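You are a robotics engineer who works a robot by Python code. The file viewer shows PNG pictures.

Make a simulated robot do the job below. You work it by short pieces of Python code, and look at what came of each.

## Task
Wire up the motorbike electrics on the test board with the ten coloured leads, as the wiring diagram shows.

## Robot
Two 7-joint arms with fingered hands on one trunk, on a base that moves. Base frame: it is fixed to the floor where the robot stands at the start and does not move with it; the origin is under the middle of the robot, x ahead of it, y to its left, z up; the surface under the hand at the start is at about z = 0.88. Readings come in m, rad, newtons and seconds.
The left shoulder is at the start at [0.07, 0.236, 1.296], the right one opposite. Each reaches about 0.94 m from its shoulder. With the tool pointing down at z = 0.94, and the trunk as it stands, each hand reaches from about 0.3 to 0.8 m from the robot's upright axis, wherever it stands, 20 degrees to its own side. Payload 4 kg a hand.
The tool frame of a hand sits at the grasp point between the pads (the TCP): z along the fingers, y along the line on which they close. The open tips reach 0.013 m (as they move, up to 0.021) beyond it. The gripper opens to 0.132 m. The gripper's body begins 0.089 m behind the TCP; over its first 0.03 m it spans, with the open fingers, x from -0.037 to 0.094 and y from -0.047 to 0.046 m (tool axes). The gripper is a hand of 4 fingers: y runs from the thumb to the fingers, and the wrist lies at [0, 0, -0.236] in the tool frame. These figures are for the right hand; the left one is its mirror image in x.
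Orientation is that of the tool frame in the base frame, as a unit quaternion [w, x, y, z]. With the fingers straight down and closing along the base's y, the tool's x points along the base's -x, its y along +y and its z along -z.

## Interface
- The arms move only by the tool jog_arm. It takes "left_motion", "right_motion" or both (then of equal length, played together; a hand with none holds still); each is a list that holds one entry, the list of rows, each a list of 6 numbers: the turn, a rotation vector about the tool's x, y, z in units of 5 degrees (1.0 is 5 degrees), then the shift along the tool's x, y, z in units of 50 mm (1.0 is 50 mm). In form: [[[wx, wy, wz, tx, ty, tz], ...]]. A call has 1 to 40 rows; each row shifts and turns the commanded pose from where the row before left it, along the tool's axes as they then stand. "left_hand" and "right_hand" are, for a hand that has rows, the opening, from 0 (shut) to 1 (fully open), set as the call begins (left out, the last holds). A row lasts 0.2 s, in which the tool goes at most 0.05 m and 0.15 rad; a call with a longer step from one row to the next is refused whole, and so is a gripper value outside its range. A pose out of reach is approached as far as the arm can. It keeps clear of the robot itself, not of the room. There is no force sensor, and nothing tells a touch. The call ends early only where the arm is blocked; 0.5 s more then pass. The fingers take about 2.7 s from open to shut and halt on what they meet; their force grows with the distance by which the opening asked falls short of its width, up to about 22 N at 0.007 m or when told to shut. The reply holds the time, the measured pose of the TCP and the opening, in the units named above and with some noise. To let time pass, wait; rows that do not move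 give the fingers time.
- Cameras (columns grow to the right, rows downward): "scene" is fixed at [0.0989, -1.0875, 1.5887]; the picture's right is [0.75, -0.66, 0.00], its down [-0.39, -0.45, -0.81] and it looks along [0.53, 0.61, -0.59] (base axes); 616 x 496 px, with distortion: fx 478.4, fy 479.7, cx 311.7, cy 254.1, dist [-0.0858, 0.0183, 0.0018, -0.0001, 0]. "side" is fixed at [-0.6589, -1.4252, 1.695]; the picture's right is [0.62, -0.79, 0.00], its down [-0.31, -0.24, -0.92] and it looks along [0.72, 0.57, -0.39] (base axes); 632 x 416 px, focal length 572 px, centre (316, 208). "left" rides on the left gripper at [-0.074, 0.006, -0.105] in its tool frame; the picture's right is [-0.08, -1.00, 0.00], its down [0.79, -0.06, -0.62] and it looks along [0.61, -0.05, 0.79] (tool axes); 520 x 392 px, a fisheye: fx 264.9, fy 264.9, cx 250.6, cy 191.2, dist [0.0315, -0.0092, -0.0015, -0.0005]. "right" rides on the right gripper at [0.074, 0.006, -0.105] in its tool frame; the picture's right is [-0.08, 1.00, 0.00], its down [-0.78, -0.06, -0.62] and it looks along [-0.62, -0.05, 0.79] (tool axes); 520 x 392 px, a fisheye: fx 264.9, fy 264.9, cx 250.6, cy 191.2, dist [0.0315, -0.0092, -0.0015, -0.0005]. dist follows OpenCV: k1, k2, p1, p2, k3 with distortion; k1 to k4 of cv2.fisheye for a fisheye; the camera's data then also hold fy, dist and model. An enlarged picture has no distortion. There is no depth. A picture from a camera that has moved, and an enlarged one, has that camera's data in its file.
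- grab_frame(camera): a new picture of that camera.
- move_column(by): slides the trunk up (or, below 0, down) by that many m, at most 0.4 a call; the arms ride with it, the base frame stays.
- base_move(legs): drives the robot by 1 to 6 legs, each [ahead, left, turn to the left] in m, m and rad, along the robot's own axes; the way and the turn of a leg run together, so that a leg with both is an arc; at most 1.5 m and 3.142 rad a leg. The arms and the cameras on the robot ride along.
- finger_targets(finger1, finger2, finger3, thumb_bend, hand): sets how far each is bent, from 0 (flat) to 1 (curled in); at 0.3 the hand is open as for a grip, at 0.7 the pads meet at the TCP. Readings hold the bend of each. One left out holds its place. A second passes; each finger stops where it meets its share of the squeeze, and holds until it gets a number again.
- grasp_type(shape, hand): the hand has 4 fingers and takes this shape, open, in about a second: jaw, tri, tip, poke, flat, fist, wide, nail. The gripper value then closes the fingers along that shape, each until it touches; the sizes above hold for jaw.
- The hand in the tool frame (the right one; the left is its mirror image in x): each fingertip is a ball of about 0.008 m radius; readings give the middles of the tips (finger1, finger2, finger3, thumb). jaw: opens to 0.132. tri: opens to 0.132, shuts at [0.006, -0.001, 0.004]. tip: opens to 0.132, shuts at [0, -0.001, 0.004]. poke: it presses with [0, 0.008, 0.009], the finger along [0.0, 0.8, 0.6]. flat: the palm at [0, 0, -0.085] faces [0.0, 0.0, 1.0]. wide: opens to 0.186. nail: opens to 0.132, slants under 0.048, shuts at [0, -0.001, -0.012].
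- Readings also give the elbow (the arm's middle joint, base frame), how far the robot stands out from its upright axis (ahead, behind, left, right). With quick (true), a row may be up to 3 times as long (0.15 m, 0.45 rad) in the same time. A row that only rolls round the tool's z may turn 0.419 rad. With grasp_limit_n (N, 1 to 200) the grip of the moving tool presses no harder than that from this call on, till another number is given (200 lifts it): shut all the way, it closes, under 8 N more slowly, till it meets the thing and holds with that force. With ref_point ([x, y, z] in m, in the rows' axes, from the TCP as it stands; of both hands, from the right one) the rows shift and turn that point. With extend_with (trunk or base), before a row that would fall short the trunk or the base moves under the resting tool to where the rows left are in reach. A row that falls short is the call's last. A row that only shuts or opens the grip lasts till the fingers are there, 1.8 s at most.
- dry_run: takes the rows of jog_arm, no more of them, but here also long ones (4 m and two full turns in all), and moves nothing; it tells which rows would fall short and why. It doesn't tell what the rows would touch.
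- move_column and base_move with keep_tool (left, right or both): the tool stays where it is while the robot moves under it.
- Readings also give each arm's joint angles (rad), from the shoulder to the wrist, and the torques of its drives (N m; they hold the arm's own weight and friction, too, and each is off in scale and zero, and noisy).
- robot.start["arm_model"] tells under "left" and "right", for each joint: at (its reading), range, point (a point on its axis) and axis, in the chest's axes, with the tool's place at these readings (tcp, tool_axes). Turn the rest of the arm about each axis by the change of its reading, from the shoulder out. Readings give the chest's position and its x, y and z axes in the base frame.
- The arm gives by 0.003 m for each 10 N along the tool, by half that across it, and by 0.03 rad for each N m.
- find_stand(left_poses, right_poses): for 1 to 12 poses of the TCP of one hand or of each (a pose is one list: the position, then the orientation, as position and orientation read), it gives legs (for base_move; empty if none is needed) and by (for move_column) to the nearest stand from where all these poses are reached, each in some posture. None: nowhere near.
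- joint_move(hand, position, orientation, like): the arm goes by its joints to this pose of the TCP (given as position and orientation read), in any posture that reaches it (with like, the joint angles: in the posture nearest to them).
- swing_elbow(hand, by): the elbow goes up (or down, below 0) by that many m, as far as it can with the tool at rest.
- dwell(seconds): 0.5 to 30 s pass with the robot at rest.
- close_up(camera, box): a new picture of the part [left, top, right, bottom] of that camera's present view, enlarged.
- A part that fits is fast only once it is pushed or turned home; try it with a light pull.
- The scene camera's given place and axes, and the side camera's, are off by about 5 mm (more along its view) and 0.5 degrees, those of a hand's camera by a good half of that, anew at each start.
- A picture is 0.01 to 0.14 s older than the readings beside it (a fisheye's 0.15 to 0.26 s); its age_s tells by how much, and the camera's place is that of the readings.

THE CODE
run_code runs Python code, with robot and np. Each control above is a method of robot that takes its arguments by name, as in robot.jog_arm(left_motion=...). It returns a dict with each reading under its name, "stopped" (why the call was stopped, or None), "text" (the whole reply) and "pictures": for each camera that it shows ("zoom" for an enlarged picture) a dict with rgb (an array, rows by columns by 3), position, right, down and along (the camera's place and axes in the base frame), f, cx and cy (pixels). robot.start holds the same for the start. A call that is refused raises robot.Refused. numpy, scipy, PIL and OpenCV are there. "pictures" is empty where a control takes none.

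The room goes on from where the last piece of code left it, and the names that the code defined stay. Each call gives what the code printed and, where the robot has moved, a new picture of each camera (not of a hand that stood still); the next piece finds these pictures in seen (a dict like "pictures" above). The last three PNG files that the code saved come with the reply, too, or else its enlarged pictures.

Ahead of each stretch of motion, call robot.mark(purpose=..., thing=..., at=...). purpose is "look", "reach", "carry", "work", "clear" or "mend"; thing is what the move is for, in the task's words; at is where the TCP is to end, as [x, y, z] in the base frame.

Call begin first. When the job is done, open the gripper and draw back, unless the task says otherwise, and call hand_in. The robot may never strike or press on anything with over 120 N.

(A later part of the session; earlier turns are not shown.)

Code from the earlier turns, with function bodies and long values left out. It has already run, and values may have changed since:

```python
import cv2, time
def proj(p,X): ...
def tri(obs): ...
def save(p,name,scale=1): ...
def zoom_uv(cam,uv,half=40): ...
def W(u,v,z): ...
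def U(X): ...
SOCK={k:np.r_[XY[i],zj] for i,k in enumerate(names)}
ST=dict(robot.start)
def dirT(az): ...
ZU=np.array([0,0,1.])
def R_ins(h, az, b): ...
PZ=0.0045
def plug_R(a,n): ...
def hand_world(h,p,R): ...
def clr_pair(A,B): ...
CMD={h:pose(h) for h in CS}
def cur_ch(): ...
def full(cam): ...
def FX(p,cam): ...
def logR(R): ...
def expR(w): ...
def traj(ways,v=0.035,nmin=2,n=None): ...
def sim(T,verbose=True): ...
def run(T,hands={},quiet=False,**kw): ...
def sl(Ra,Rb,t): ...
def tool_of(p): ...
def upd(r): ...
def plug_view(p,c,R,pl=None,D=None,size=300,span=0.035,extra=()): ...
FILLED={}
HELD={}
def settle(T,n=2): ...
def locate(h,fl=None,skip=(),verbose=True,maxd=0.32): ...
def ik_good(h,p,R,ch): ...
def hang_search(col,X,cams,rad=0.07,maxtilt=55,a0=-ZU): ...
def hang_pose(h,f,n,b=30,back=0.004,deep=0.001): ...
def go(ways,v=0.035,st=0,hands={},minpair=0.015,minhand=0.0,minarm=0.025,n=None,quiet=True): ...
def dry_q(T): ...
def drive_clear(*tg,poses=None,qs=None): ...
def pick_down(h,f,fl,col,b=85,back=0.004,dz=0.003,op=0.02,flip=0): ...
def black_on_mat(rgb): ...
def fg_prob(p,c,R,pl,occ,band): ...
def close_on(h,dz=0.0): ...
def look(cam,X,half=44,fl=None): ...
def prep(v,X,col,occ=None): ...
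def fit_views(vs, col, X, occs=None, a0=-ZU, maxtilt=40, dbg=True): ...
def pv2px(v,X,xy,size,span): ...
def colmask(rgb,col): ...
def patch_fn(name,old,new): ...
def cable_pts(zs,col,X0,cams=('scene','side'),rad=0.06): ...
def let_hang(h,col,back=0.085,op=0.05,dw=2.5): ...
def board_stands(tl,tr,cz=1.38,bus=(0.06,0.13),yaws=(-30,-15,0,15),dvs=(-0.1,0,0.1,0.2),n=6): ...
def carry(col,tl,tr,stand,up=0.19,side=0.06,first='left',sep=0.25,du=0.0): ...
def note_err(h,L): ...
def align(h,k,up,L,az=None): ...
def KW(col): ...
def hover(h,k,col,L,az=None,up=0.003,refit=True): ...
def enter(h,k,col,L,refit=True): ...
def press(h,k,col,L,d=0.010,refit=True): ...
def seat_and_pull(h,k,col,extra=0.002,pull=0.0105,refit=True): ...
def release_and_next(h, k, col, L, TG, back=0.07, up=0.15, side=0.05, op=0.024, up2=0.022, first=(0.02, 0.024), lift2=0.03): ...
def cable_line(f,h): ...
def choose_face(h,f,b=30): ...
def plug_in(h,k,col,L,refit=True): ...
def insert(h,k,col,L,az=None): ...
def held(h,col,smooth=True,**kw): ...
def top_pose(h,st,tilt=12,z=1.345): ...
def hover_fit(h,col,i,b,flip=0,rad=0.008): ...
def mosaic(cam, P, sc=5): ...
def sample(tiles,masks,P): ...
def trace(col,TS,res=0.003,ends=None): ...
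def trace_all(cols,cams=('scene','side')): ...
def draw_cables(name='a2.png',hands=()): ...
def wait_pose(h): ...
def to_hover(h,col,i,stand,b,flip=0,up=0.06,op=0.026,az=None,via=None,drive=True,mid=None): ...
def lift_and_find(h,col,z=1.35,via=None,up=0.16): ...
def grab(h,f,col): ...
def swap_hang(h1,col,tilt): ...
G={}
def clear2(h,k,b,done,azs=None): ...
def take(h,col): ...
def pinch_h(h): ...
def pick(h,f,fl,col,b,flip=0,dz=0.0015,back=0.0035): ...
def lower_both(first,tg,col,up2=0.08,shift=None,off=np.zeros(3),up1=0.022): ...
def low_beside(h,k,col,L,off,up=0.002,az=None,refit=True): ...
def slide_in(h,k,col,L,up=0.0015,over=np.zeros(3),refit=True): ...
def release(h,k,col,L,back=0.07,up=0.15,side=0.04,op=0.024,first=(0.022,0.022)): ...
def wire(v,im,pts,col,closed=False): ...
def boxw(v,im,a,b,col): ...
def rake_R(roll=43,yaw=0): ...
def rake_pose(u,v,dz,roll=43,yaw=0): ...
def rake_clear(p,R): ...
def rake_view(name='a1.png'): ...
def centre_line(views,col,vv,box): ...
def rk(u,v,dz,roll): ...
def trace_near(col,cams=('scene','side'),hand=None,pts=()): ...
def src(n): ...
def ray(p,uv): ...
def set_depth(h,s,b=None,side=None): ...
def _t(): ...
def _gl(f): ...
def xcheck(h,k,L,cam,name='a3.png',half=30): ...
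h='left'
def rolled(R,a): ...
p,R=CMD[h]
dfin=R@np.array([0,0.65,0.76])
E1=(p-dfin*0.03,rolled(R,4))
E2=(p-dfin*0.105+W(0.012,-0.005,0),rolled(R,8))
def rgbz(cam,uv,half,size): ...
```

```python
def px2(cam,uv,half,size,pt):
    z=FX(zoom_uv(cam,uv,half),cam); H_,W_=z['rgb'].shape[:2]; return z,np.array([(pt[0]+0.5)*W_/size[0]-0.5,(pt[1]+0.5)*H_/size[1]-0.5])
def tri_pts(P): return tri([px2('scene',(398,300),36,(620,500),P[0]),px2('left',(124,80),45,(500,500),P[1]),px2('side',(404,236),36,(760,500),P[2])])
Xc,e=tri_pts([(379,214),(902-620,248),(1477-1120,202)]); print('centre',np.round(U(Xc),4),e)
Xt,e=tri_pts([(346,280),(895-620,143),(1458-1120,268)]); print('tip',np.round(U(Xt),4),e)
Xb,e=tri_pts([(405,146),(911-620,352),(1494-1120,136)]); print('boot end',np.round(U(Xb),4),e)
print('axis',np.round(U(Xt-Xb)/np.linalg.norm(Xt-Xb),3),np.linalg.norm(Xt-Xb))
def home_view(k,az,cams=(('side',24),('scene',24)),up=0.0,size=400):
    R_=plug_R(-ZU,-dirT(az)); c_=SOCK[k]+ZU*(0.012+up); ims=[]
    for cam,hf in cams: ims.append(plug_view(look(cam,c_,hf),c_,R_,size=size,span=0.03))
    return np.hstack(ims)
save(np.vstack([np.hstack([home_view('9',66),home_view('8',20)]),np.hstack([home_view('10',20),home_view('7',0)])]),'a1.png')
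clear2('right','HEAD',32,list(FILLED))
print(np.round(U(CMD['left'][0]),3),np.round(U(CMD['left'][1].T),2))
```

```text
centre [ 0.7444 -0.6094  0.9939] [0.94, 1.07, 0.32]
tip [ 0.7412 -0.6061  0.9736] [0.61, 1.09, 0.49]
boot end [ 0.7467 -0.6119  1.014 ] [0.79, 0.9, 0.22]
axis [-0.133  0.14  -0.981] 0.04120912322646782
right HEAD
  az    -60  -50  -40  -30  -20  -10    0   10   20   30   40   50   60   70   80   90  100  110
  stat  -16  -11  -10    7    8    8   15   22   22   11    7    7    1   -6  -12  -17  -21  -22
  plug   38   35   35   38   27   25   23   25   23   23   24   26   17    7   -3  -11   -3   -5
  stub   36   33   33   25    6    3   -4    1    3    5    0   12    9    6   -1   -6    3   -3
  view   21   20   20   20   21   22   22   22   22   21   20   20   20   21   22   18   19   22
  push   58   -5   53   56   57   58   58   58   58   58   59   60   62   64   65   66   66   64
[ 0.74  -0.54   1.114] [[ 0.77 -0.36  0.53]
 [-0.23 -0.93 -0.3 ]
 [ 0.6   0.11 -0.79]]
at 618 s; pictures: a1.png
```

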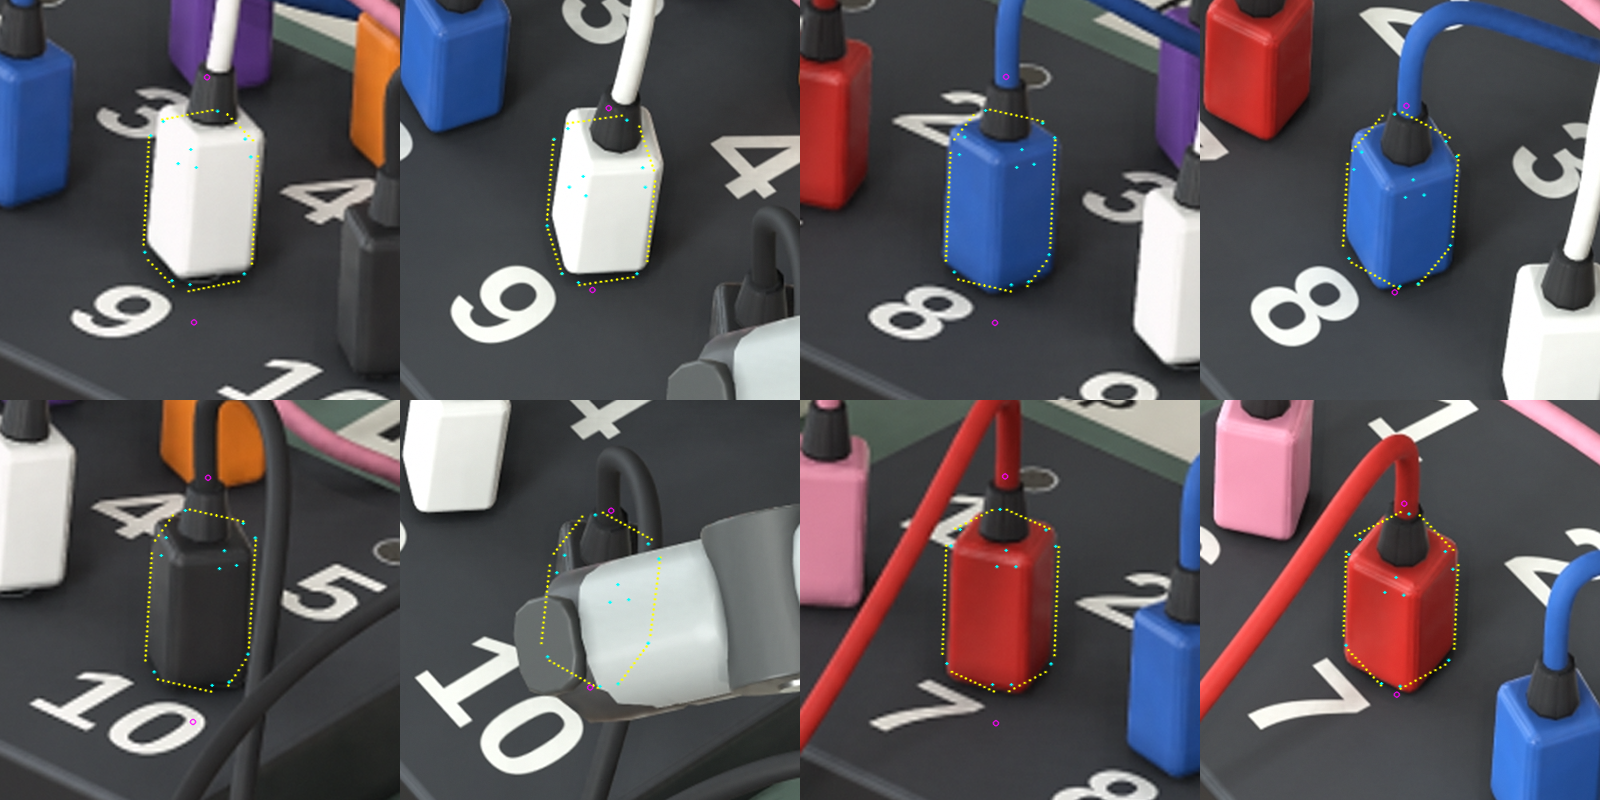

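```python
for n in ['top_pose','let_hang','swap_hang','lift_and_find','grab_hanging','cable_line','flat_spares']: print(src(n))
pL,RL=CMD['left']; HK=np.array([0.026,0.083,-0.038]); hk0=pL+RL@HK; print('hook',np.round(U(hk0),3))
fdir=np.array([0,0.65,0.76]); fdir/=np.linalg.norm(fdir)
def hook_R(az,el,pitch=0):
    d_=dirT(az)*np.cos(np.radians(el))+ZU*np.sin(np.radians(el)); x_=dirT(az+90); x_=expR(d_*np.radians(pitch))@x_
    B=np.c_[x_,d_,np.cross(x_,d_)]; A=np.c_[[1,0,0],fdir,np.cross([1,0,0],fdir)]; return B@A.T
for az,el,pt in ((-90,-10,0),(-90,-15,15),(-90,-15,-15),(-100,-15,15),(-80,-15,15)):
    R_=hook_R(az,el,pt); print(az,el,pt,'x',np.round(U(R_[:,0]),2),'z',np.round(U(R_[:,2]),2),'turn',round(np.degrees(np.linalg.norm(logR(R_@RL.T)))),ik_good('left',W(0.72,-0.615,1.185)-R_@HK,R_,cur_ch())[0])
```

```text
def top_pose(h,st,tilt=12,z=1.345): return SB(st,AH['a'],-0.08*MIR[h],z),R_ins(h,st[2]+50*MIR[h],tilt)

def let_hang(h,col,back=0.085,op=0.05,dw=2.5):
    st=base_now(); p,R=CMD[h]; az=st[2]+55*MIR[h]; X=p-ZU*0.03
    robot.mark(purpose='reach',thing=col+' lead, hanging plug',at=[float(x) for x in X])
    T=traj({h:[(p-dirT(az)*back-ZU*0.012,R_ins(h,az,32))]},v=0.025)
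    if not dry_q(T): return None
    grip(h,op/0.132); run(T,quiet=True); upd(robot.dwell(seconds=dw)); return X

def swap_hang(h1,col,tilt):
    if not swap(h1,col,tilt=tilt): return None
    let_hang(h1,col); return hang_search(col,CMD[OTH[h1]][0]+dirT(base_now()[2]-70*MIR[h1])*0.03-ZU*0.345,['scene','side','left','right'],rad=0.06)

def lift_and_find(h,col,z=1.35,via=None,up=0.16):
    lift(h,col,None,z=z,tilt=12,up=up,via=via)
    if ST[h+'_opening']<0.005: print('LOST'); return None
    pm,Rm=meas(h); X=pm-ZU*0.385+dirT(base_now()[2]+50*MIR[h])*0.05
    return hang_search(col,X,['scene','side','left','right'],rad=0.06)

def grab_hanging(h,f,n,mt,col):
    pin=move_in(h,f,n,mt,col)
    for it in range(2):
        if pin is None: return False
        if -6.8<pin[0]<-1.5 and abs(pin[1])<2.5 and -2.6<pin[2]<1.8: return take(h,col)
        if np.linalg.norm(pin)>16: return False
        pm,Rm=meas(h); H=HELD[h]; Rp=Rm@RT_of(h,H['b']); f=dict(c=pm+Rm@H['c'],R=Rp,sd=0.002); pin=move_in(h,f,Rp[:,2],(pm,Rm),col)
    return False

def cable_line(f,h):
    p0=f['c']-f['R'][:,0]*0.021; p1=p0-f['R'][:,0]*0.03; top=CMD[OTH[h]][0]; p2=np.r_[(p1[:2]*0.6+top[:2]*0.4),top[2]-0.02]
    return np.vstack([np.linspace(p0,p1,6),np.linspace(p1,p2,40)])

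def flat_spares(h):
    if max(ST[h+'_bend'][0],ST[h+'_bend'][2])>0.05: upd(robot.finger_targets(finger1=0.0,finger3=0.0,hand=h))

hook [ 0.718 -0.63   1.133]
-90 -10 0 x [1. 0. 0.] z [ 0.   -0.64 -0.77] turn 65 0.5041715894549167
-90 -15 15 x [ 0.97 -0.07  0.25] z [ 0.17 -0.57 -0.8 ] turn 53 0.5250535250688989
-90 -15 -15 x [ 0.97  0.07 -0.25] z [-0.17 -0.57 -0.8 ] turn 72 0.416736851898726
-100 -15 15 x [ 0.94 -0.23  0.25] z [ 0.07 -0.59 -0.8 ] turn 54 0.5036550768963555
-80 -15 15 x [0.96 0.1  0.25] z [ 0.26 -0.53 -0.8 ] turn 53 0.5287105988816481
at 618 s; pictures: none, as the robot has not moved
```

```python
h='right'; f9=dict(c=SOCK['9']+ZU*0.0140+W(0.0005,-0.0006,0),R=plug_R(-ZU,-dirT(66)))
pg,Rg=hang_pose(h,f9,-dirT(66),b=30,deep=0.0005); e_=W(-0.0015,0.0018,0); hz=dirT(66)
robot.mark(purpose='mend',thing='white plug in socket 9',at=[float(x) for x in pg])
r=go({h:[(pg-e_-hz*0.022+ZU*0.05,Rg),(pg-e_-hz*0.007+ZU*0.018,Rg)]},v=0.028,st=2,quiet=False)
if r is not None:
    L=locate(h); z=L['corr'](look(h,f9['c'],60,L['fl']))
    print('pinch rel',np.round((L['p']+L['R']@[0,-0.001,PZ]-f9['c'])@f9['R']*1000,1),'err',np.round(U(L['p']-CMD[h][0])*1000,1))
    save(plug_view(z,f9['c'],f9['R'],size=500,span=0.035),'a1.png')
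```

```text
sim right jm,arm,hand,err [0.393 0.188 0.027 0.   ] [ 1.09  0.91 -1.46  1.98 -0.89 -0.26 -0.31]
 sim rows 15 pair 0.103
 ran right t 620.9 err [-1.9 -0.5  2.1] 0.48 open 0.0269 q [ 1.63  0.84 -2.16  2.03 -0.52 -0.16 -0.13]
 locate right ['IGN', '5', '2', '1'] max 0.3 shift [-0.2  0.7 -0.7] sd [0.3 0.2 0.3]
pinch rel [-23.4  -0.3   6.7] err [-1.8  1.7  1.3]
at 621 s; pictures: scene, right, side, a1.png
```

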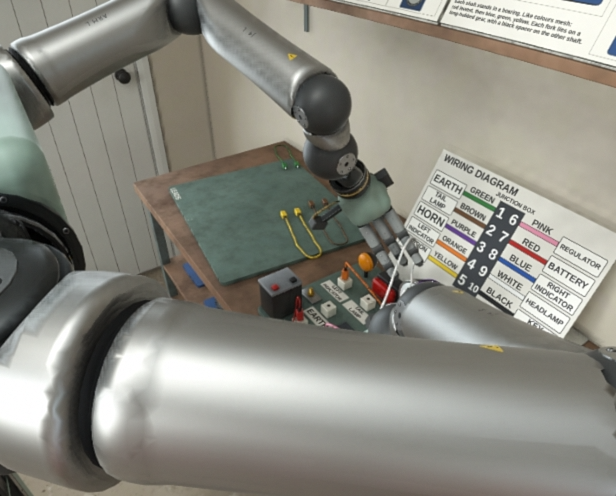

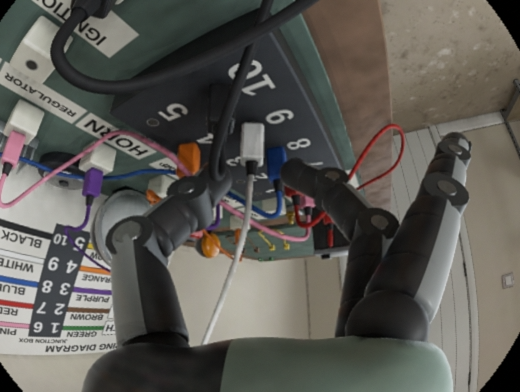

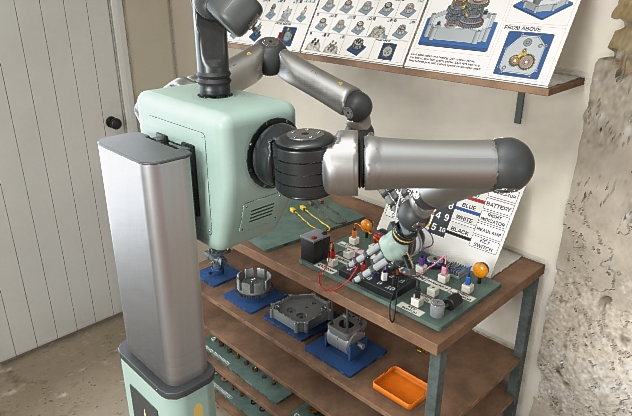

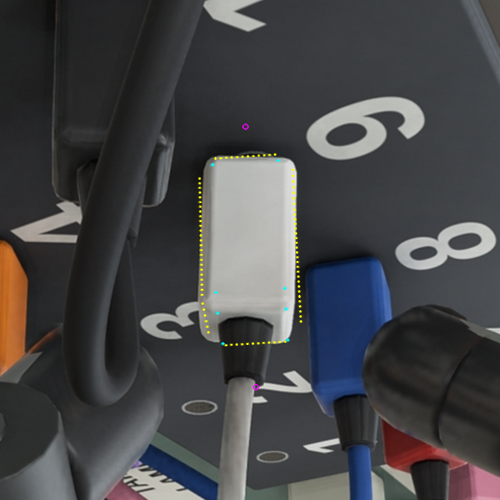

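```python
e_=L['p']-CMD[h][0]; pg,Rg=hang_pose(h,f9,-dirT(66),b=30,deep=0.001,back=0.0035)
r=go({h:[(pg-e_,Rg@L['R'].T@CMD[h][1])]},v=0.012,st=1,minhand=-0.004)
L=locate(h); pin=(L['p']+L['R']@[0,-0.001,PZ]-f9['c'])@f9['R']*1000; print('pinch rel',np.round(pin,1))
if -6.5<pin[0]<-1 and abs(pin[1])<2.5 and -3.2<pin[2]<1.5:
    HELD[h]=dict(c=(f9['c']-L['p'])@L['R'],b=30.0,occ=False); G['sd']=0.001
    if take(h,'white'):
        FILLED.pop('9',None); print(np.round(np.array(HELD[h]['ds'])*1000,1))
        p,R=CMD[h]; r=go({h:[(p+ZU*0.022,R)]},v=0.008,st=0,minhand=-0.004)
        held(h,'white'); print(np.round(np.array(HELD[h]['ds'])*1000,1))
```

```text
locate right ['5', '2', '1'] max 0.4 shift [ 0.6  1.5 -1.4] sd [0.5 0.2 0.4]
pinch rel [-2.6  0.6 -0.5]
 grip right t 624.4 open 0.0115 [0.24, 0.68, 0.18, 0.67] [0.0004, 0.0115, 0.0045] [0.0003, -0.0132, 0.0022]
 held right b 34.0 side 5.2 pinch [-10.4   0.2  16.3] tip [ 4.   2.1 39.5] dd 18.2 q [2.9, 1.8, 1.8] 0.6 1.6
[17.3 17.3 34.2]
 held right b 34.0 side 2.2 pinch [-2.8  0.8  1.3] tip [12.2  0.7 24.9] dd -10.8 q [3.0, 3.7, 3.0] 0.7 1.9
[17.3 17.3 34.2 17.5]
at 627 s; pictures: scene, right, side, a2.png
```

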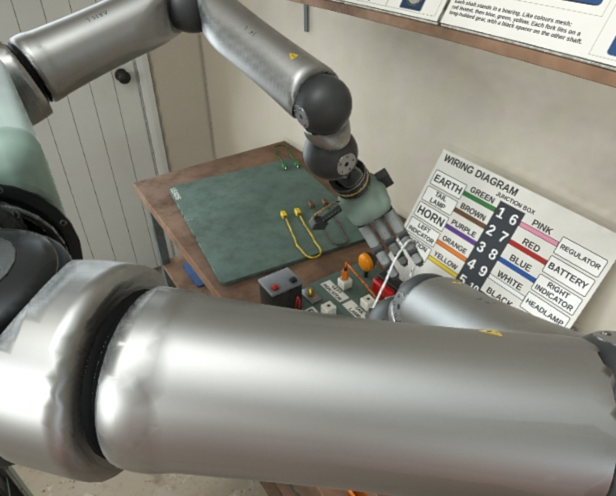

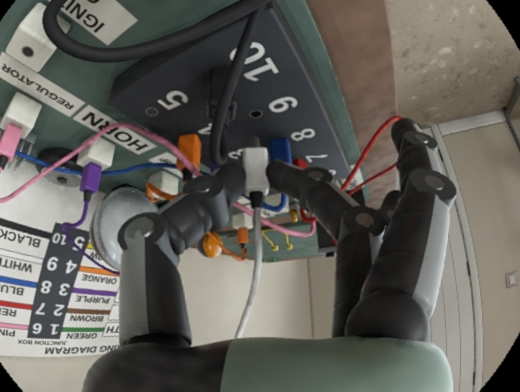

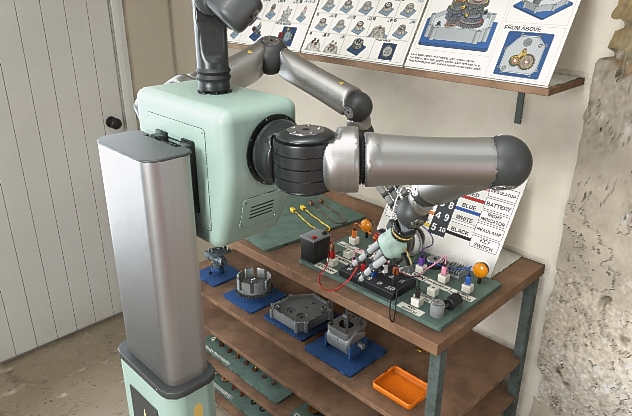

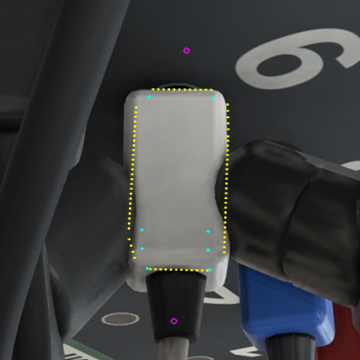

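```python
HELD[h]['ds']=[0.0173,0.0173,0.0175]
for i in range(2): z,f=held(h,'white')
save(np.hstack([plug_view(z,f['c'],f['R'],size=500,span=0.026),rgbz('right',(255,172),50,(500,500)),cv2.resize(look('side',f['c'],22)['rgb'],(760,500))]),'a1.png')
print(ST['right_opening'],ST['right_bend'],ST['right_fingertips'])
save(look('left',Xc,90)['rgb'],'a2.png'); save(look('scene',hk0,50)['rgb'],'a3.png')
```

```text
held right b 34.1 side 2.2 pinch [-2.9  0.8  1.5] tip [12.1  0.7 25.1] dd -1.7 q [3.0, 3.9, 3.0] 0.7 1.8
 held right b 34.2 side 2.1 pinch [-2.9  0.8  1.5] tip [12.2  0.7 25.1] dd 0.2 q [3.1, 3.7, 3.0] 0.7 1.8
0.0114 [0.26, 0.68, 0.18, 0.67] [[0.0234, 0.0775, 0.0031], [0.0004, 0.0115, 0.0045], [-0.0234, 0.0837, 0.002], [0.0003, -0.0132, 0.0022]]
at 627 s; pictures: a1.png, a2.png, a3.png
```

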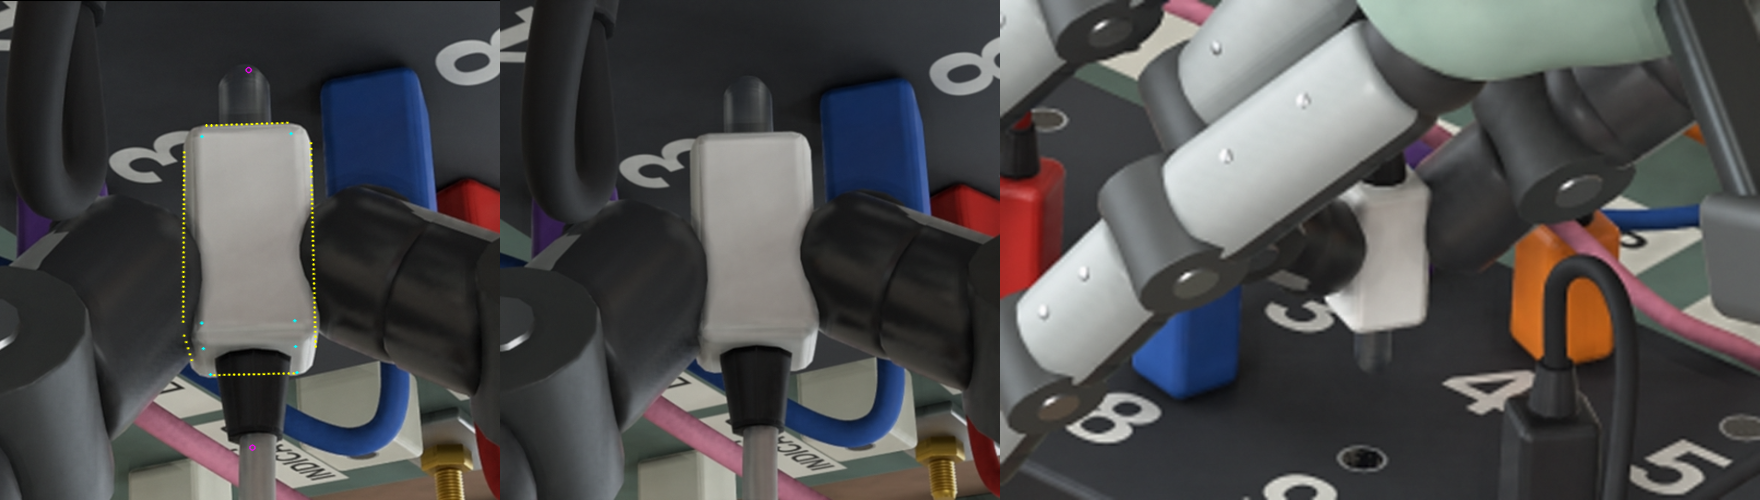

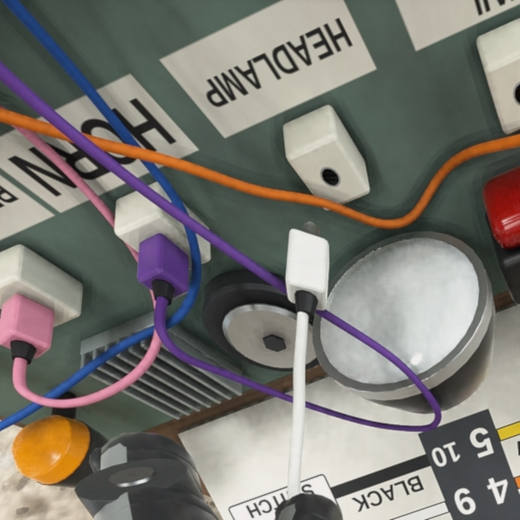

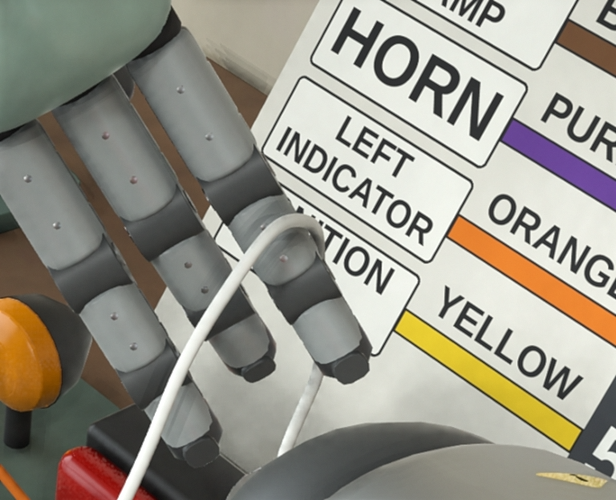

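```python
pL,RL=CMD['left']; HK=np.array([0.026,0.088,-0.032]); hk0=pL+RL@HK; R1=hook_R(-88,-15,22); hk1=W(0.712,-0.628,1.185)
wl=[]
for t_,s_ in ((0.3,0.15),(0.6,0.45),(0.85,0.75),(1,1)):
    R_=sl(RL,R1,t_); wl.append((hk0+(hk1-hk0)*s_-R_@HK,R_))
pR,RR=CMD['right']; wr=[(pR+ZU*0.025,RR),(W(0.575,-0.678,1.018),R_ins('right',58,30))]
T=traj({'left':wl,'right':wr},v=0.025); rep,pair=sim(T)
print([round(float(np.linalg.norm(a_[0]+a_[1]@HK-b_[0]-ZU*0.02)),3) for a_,b_ in zip(T['left'],T['right'])])
robot.mark(purpose='mend',thing='white lead, lift so that its free plug hangs clear',at=[float(x) for x in W(0.705,-0.66,1.385)])
if pair>0.02 and dry_q(T): run(T)
save(look('scene',hk1-ZU*0.05,90)['rgb'],'a2.png'); save(look('left',hk1-ZU*0.06,130)['rgb'],'a3.png')
```

```text
sim left jm,arm,hand,err [0.232 0.183 0.1   0.   ] [ 1.47  0.62 -1.52  1.7  -0.89 -0.03  0.86]
 sim right jm,arm,hand,err [0.333 0.193 0.031 0.   ] [ 1.21  0.97 -1.47  2.18 -0.98 -0.33  0.01]
 sim rows 14 pair 0.082
[0.195, 0.194, 0.191, 0.189, 0.187, 0.187, 0.189, 0.191, 0.194, 0.197, 0.2, 0.203, 0.206, 0.207]
 ran left t 629.7 err [-0.   1.9 -0.7] 0.16 open 0.1105 q [ 1.66  0.61 -1.8   1.74 -0.7   0.04  0.97]
 ran right t 629.7 err [-0.3  1.6  1.5] 0.25 open 0.0114 q [ 1.72  0.9  -2.1   2.21 -0.65 -0.26  0.12]
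at 631 s; pictures: scene, right, left, side, a2.png, a3.png
```

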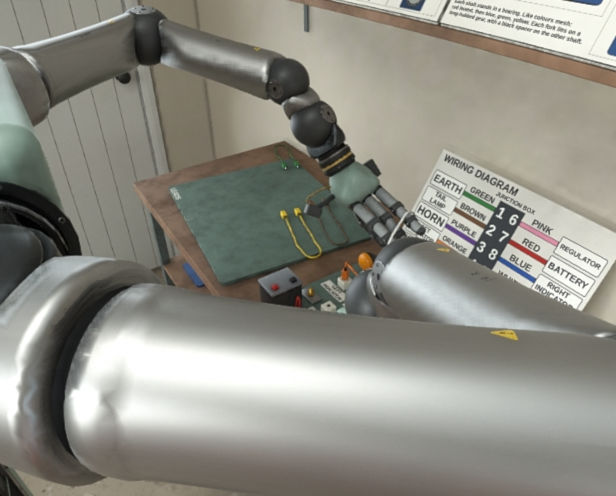

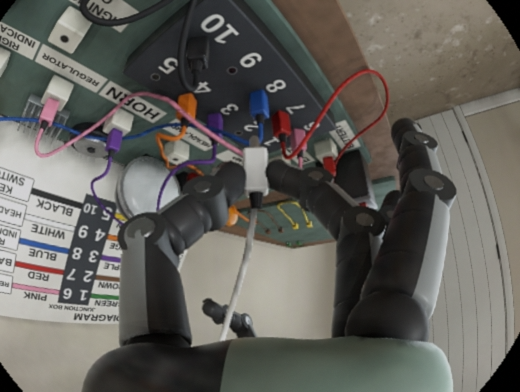

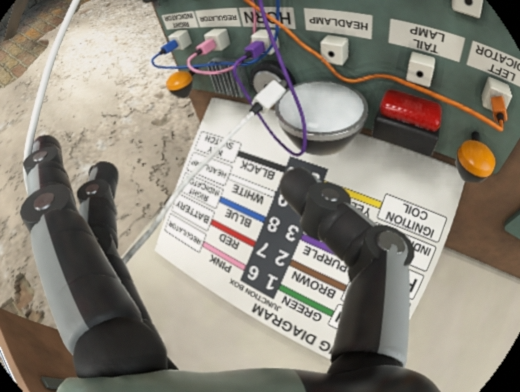

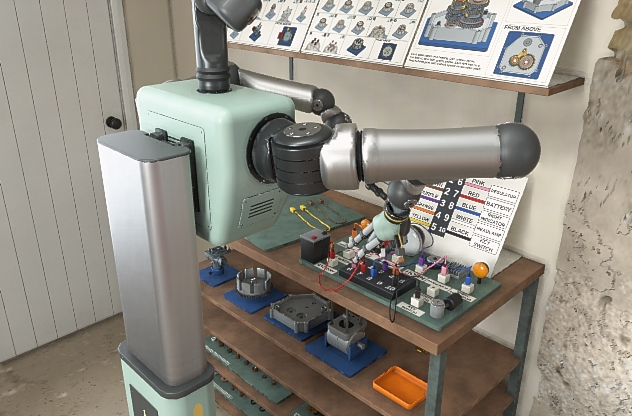

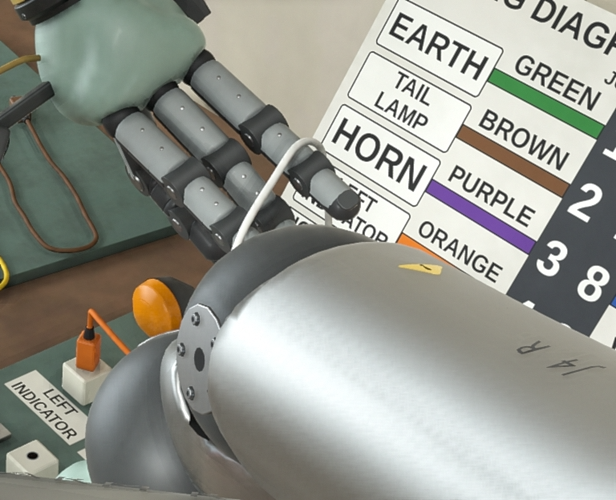

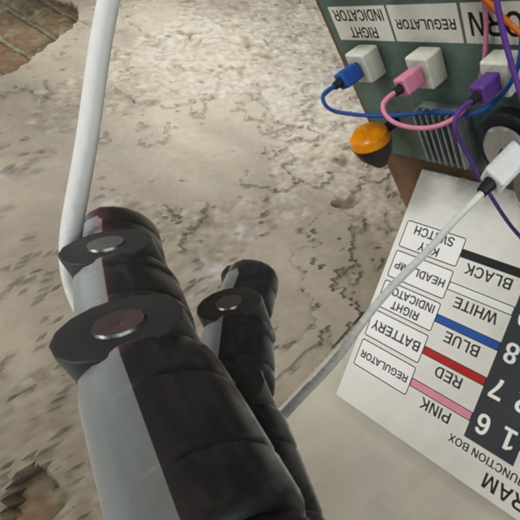

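```python
wr=[(W(0.535,-0.675,1.13),R_ins('right',52,26)),(W(0.545,-0.665,1.26),R_ins('right',45,22)),(W(0.61,-0.66,1.345),R_ins('right',42,18)),(W(0.685,-0.662,1.385),R_ins('right',40,15))]
T=traj({'right':wr},v=0.03); rep,pair=sim(T)
print([round(float(np.linalg.norm(hk1-b_[0])),3) for b_ in T['right']])
if pair>0.02 and rep['right'][1]>0.04 and dry_q(T): run(T)
save(look('scene',hk1,130)['rgb'],'a2.png'); save(look('side',hk1,110)['rgb'],'a3.png')
```

```text
sim right jm,arm,hand,err [0.093 0.171 0.094 0.   ] [ 2.47  0.37 -2.04  1.51 -1.24  0.73  0.47]
 sim rows 20 pair 0.091
[0.219, 0.213, 0.205, 0.197, 0.192, 0.188, 0.183, 0.179, 0.177, 0.179, 0.182, 0.182, 0.182, 0.184, 0.189, 0.192, 0.195, 0.199, 0.203, 0.205]
 ran right t 638.2 err [-0.1  1.5  1.2] 0.45 open 0.0108 q [ 2.49  0.37 -2.04  1.52 -1.25  0.74  0.47]
at 639 s; pictures: scene, right, side, a2.png, a3.png
```

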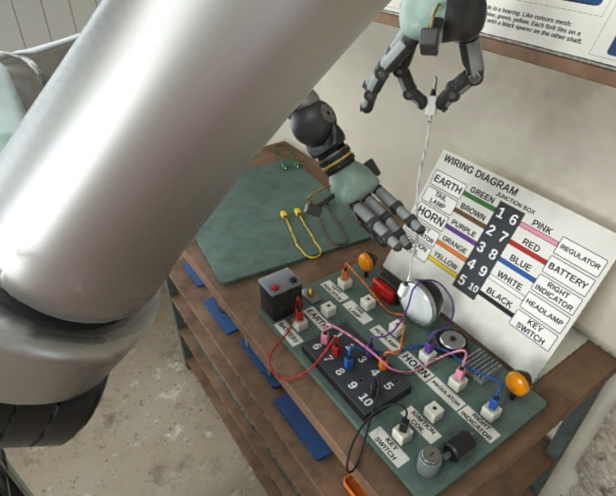

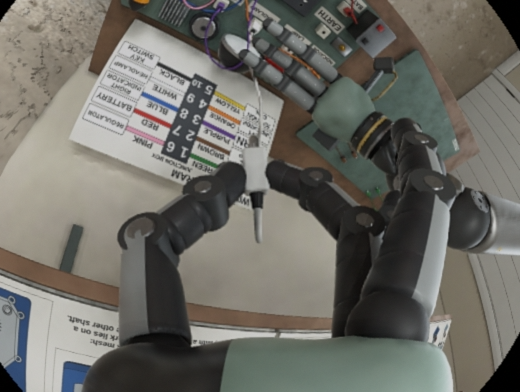

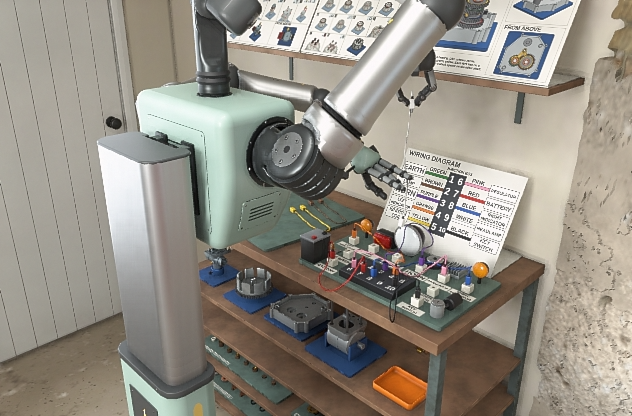

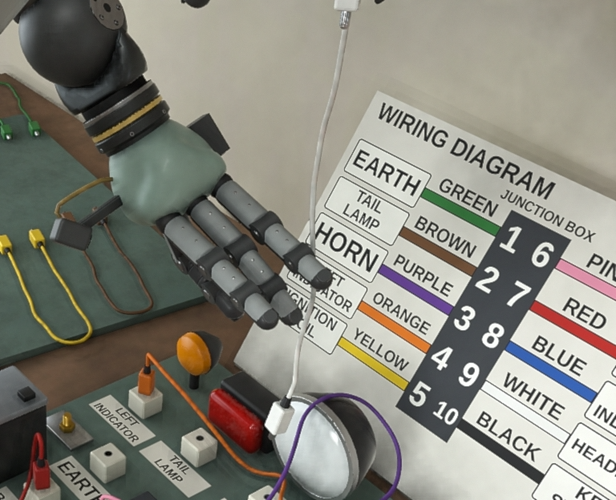

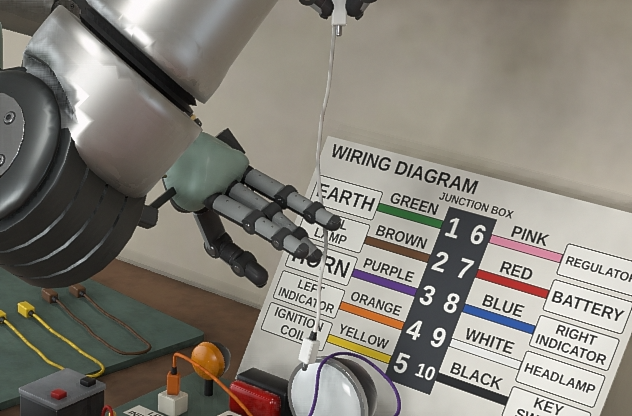

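```python
Xh,e=tri([px2('scene',proj(full('scene'),hk1),130,(616,500),(279,420)),px2('side',proj(full('side'),hk1),110,(632,416),(308,352))]); print(np.round(U(Xh),3),e)
pL,RL=CMD['left']; az_=-55
Rw=R_ins('left',az_,32); pw=Xh-dirT(az_)*0.095+ZU*0.035+W(-0.005,0,0)
wl=[(pL+W(-0.018,0.045,0.0),RL),(pw+ZU*0.05+W(-0.01,0.015,0),sl(RL,Rw,0.7)),(pw,Rw)]
robot.mark(purpose='mend',thing='white lead, hanging plug',at=[float(x) for x in Xh])
T=traj({'left':wl},v=0.03); rep,pair=sim(T)
line=np.c_[np.linspace(Xh,CMD['right'][0]+dirT(40)*0.04,50),np.full(50,0.002)]
print([round(float(clr_pair(hand_world('left',*q_),line)),3) for q_ in T['left']], np.round(U(pL),3), np.round(U(pw),3))
```

```text
[ 0.71  -0.63   1.039] [0.04, 0.04]
 sim left jm,arm,hand,err [0.471 0.185 0.11  0.   ] [ 1.52  0.65 -1.62  1.96 -0.97 -0.25  0.27]
 sim rows 14 pair 0.12
[-0.006, -0.001, 0.018, 0.031, 0.044, 0.059, 0.074, 0.089, 0.098, 0.101, 0.098, 0.093, 0.089, 0.087] [ 0.719 -0.572  1.106] [ 0.65  -0.553  1.074]
at 639 s; pictures: 2978_zoom.png, 2980_zoom.png
```

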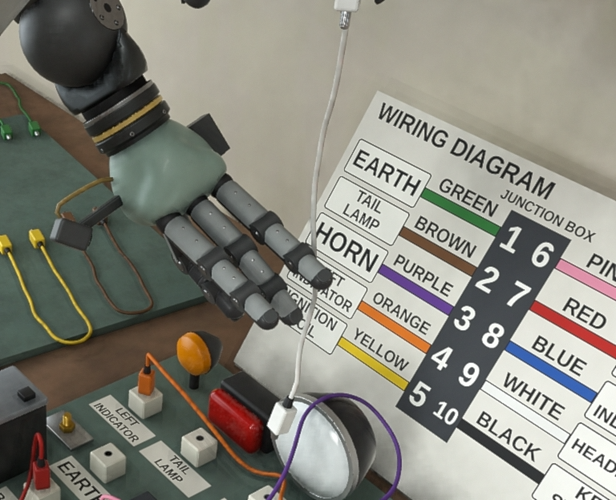

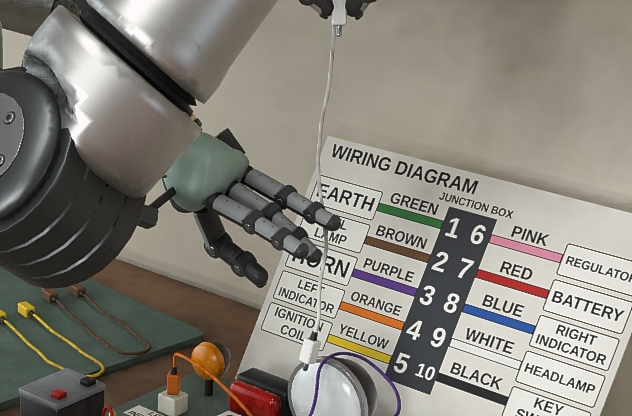

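```python
f=hang_search('white',Xh,['scene','side','left'],rad=0.018)
save(np.hstack([cv2.resize(look(c_,Xh,hf)['rgb'],sz) for c_,hf,sz in (('left',40,(500,500)),('scene',26,(620,500)),('side',26,(760,500)))]),'a3.png')
```

```text
none in scene
 none in side
too few views
at 639 s; pictures: a3.png
```

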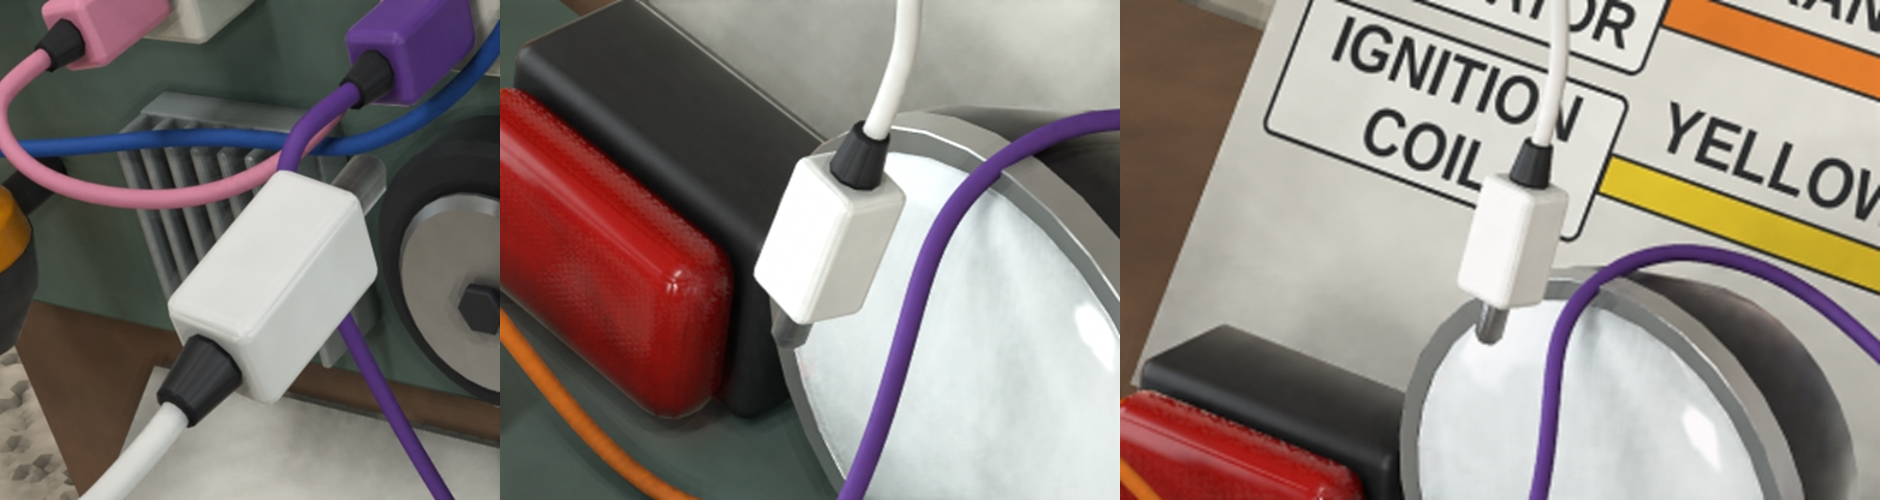

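```python
def views(X,spec): 
    vs=[look(c_,X,hf) for c_,hf,sz in spec]; return vs
def pxs(vs,spec,P):
    out=[]; x0=0
    for v,(c_,hf,sz),pt in zip(vs,spec,P):
        H_,W_=v['rgb'].shape[:2]
        if pt is not None: out.append((v,np.array([(pt[0]-x0+0.5)*W_/sz[0]-0.5,(pt[1]+0.5)*H_/sz[1]-0.5])))
        x0+=sz[0]
    return out
def show_views(vs,spec,name='a3.png'): save(np.hstack([cv2.resize(v['rgb'],s_[2]) for v,s_ in zip(vs,spec)]),name)
spec=(('left',40,(500,500)),('scene',26,(620,500)),('side',26,(760,500))); vs=views(Xh,spec)
Xt,e1=tri(pxs(vs,spec,[(381,163),(788,344),(1487,341)])); Xb,e2=tri(pxs(vs,spec,[(175,412),(877,129),(1541,145)]))
Xe,e3=tri(pxs(vs,spec,[None,(822,267),(1522,260)]))
a_=(Xt-Xb)/np.linalg.norm(Xt-Xb); c_=Xt-a_*0.021; print(np.round(U(c_),4),np.round(U(a_),3),np.linalg.norm(Xt-Xb),e1,e2,e3)
rows=[]
for az_ in (-20,-10,0,10):
    Rp=plug_R(a_,-dirT(az_)); rows.append(np.hstack([plug_view(v,c_,Rp,size=300,span=0.026) for v in vs]))
save(np.vstack([np.hstack(rows[:2]),np.hstack(rows[2:])]),'a1.png')
```

```text
[ 0.714  -0.6297  1.0379] [-0.191  0.101 -0.976] 0.041715599725609405 [1.27, 0.47, 0.89] [0.5, 0.55, 0.11] [0.87, 0.87]
at 639 s; pictures: a1.png
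```

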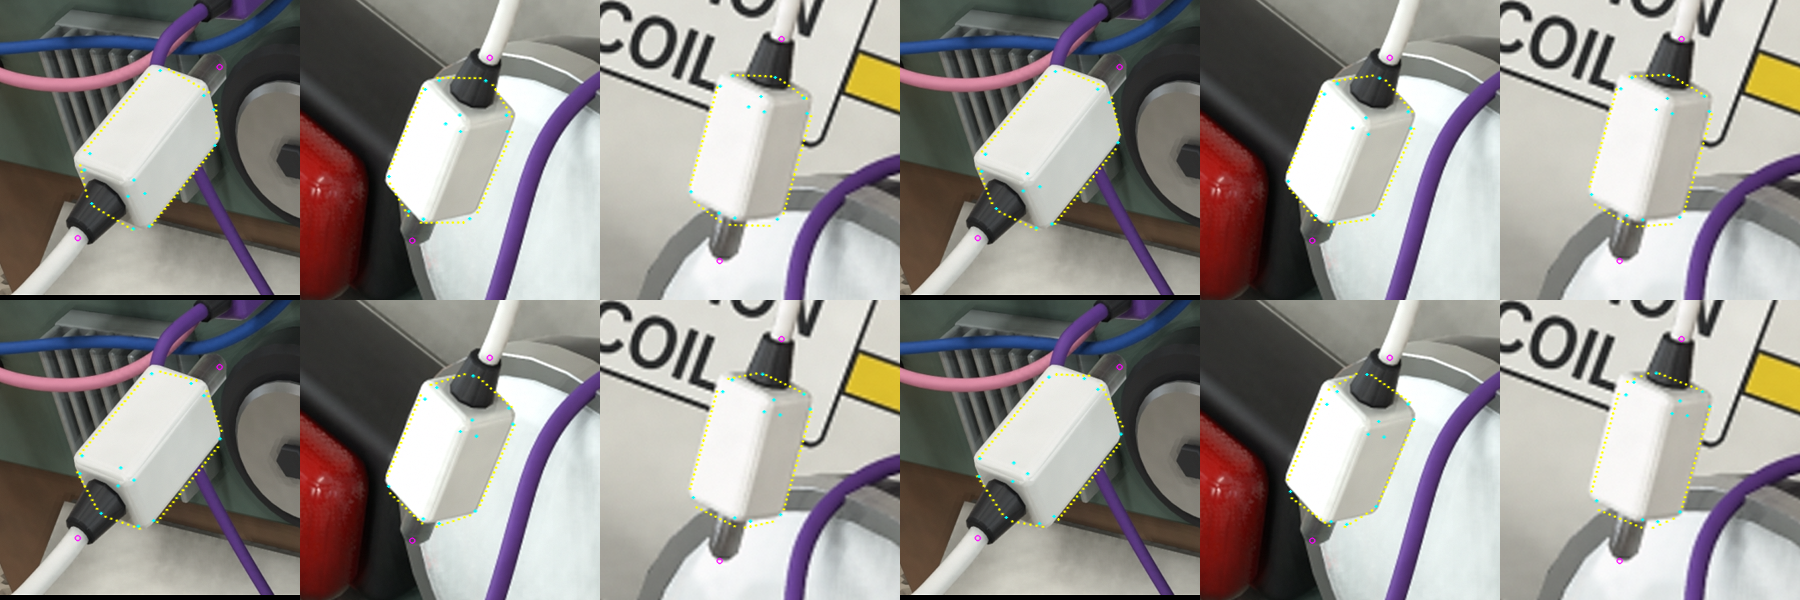

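```python
f=dict(c=c_,R=plug_R(a_,-dirT(-9))); h='left'; n=choose_face(h,f,33); print(np.round(U(n),2))
n=f['R'][:,2] if f['R'][:,2]@(-dirT(-9))>0.8 else n
pg,Rg=hang_pose(h,f,n,33); pre=(pg+n*0.04-f['R'][:,0]*0.004,Rg); pL,RL=CMD[h]
wl=[(pL+W(-0.03,0.035,0.0),sl(RL,Rg,0.1)),(pg+n*0.06+ZU*0.04+W(0,0.02,0),sl(RL,Rg,0.7)),pre]
T=settle(traj({h:wl},v=0.03)); rep,pair=sim(T)
line=np.c_[np.linspace(c_,CMD['right'][0]+dirT(40)*0.04,50),np.full(50,0.002)]
print([round(float(clr_pair(hand_world('left',*q_),line)),3) for q_ in T['left']])
if pair>0.02 and rep[h][2]>0.01 and dry_q(T):
    robot.mark(purpose='mend',thing='white lead, hanging plug',at=[float(x) for x in pg]); run(T,hands={h:0.036/0.132})
    spec=(('left',50,(500,500)),('scene',26,(620,500)),('side',26,(760,500))); vs=views(c_,spec); show_views(vs,spec)
```

```text
faces [(0.12, -99, 0.33, 0.072, 0.061, 0.013), (-0.32, -8, 0.28, -0.018, 0.075, -0.012)]
[0.16 0.99 0.07]
 sim left jm,arm,hand,err [0.265 0.188 0.112 0.   ] [ 1.81 -0.02 -1.96  1.56 -1.2  -0.14  1.41]
 sim rows 12 pair -0.011
[-0.001, 0.012, 0.024, 0.032, 0.04, 0.048, 0.048, 0.036, 0.024, 0.021, 0.021, 0.021]
at 639 s; pictures: none, as the robot has not moved
```

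```python
n=choose_face(h,f,30); pg,Rg=hang_pose(h,f,n,30); pre=(pg+n*0.04-f['R'][:,0]*0.004,Rg); pL,RL=CMD[h]
wl=[(pL+W(-0.018,0.035,0.0),sl(RL,Rg,0.15)),(pg+n*0.07+ZU*0.03,sl(RL,Rg,0.8)),pre]
T=settle(traj({h:wl},v=0.03)); rep,pair=sim(T)
print([round(float(clr_pair(hand_world('left',*q_),line)),3) for q_ in T['left']])
if pair>0.02 and rep[h][2]>0.01 and dry_q(T):
    robot.mark(purpose='mend',thing='white lead, hanging plug',at=[float(x) for x in pg]); run(T,hands={h:0.036/0.132})
    spec=(('left',50,(500,500)),('scene',26,(620,500)),('side',26,(760,500))); vs=views(c_,spec); show_views(vs,spec)
```

```text
faces [(0.1, -99, 0.32, 0.056, 0.061, 0.009), (-0.41, -8, 0.27, -0.023, 0.075, -0.015)]
 sim left jm,arm,hand,err [0.4   0.086 0.062 0.   ] [ 1.67  0.06 -2.03  0.87 -1.07  0.82 -0.7 ]
 sim rows 21 pair 0.083
[-0.004, 0.004, 0.015, 0.03, 0.038, 0.044, 0.049, 0.052, 0.056, 0.059, 0.059, 0.058, 0.057, 0.055, 0.05, 0.043, 0.037, 0.033, 0.031, 0.031, 0.031]
 ran left t 643.7 err [0.  2.1 0.1] 0.16 open 0.0361 q [ 1.79  0.09 -2.27  1.06 -0.68  0.91 -0.39]
at 644 s; pictures: scene, left, side, a3.png
```

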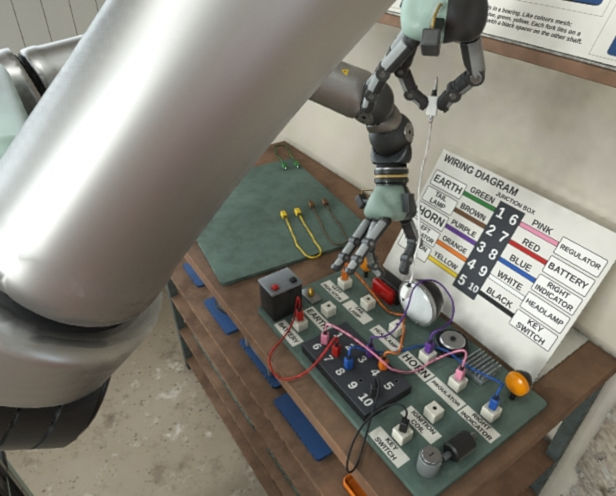

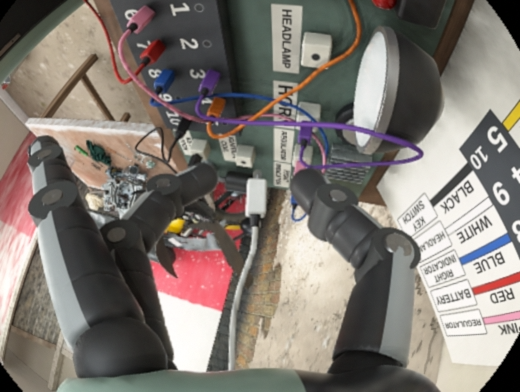

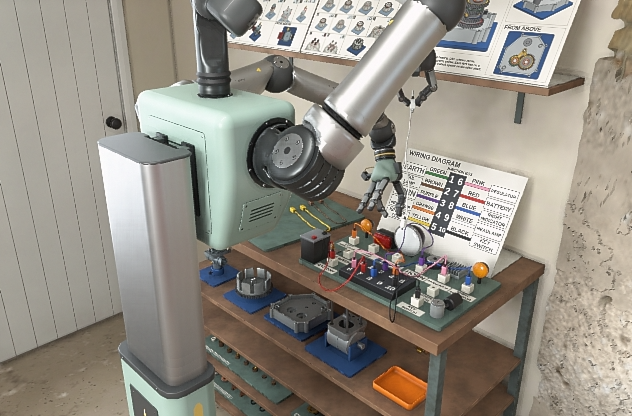

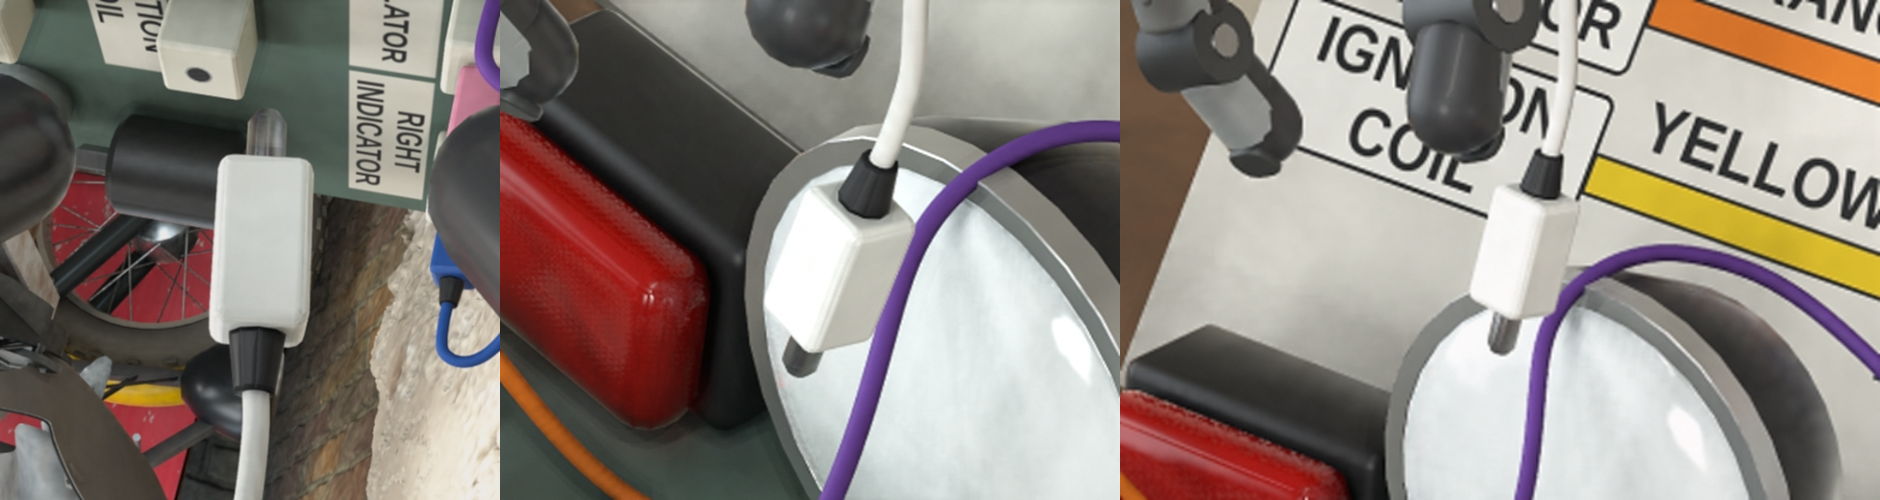

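```python
def man(vs,spec,PT,PB,n,w0=6):
    def t3(P):
        o=pxs(vs,spec,P); X,e=tri([o[0]]*w0+o[1:]); return X,np.round(e[w0-1:],1)
    Xt,e1=t3(PT); Xb,e2=t3(PB); a=(Xt-Xb)/np.linalg.norm(Xt-Xb); c=(Xt+Xb)/2+a*(np.linalg.norm(Xt-Xb)/2-0.021)
    print('c',np.round(U(c),4),'axis',np.round(U(a),3),'len',round(float(np.linalg.norm(Xt-Xb)),4),e1,e2); return dict(c=c,R=plug_R(a,n),sd=0.001)
f2=man(vs,spec,[(267,110),(797,374),(1500,352)],[(251,390),(883,160),(1548,157)],n)
vs2=views(c_,spec); mt=tool_of(full('left'))
save(np.vstack([np.hstack([plug_view(v,f2['c'],f2['R'],size=400,span=0.026) for v in V_]) for V_ in (vs,vs2)]),'a1.png')
```

```text
c [ 0.715  -0.6336  1.0359] axis [-0.162  0.095 -0.982] len 0.041 [0.6 1.6 2. ] [0.6 2.4 1.4]
at 644 s; pictures: a1.png
```

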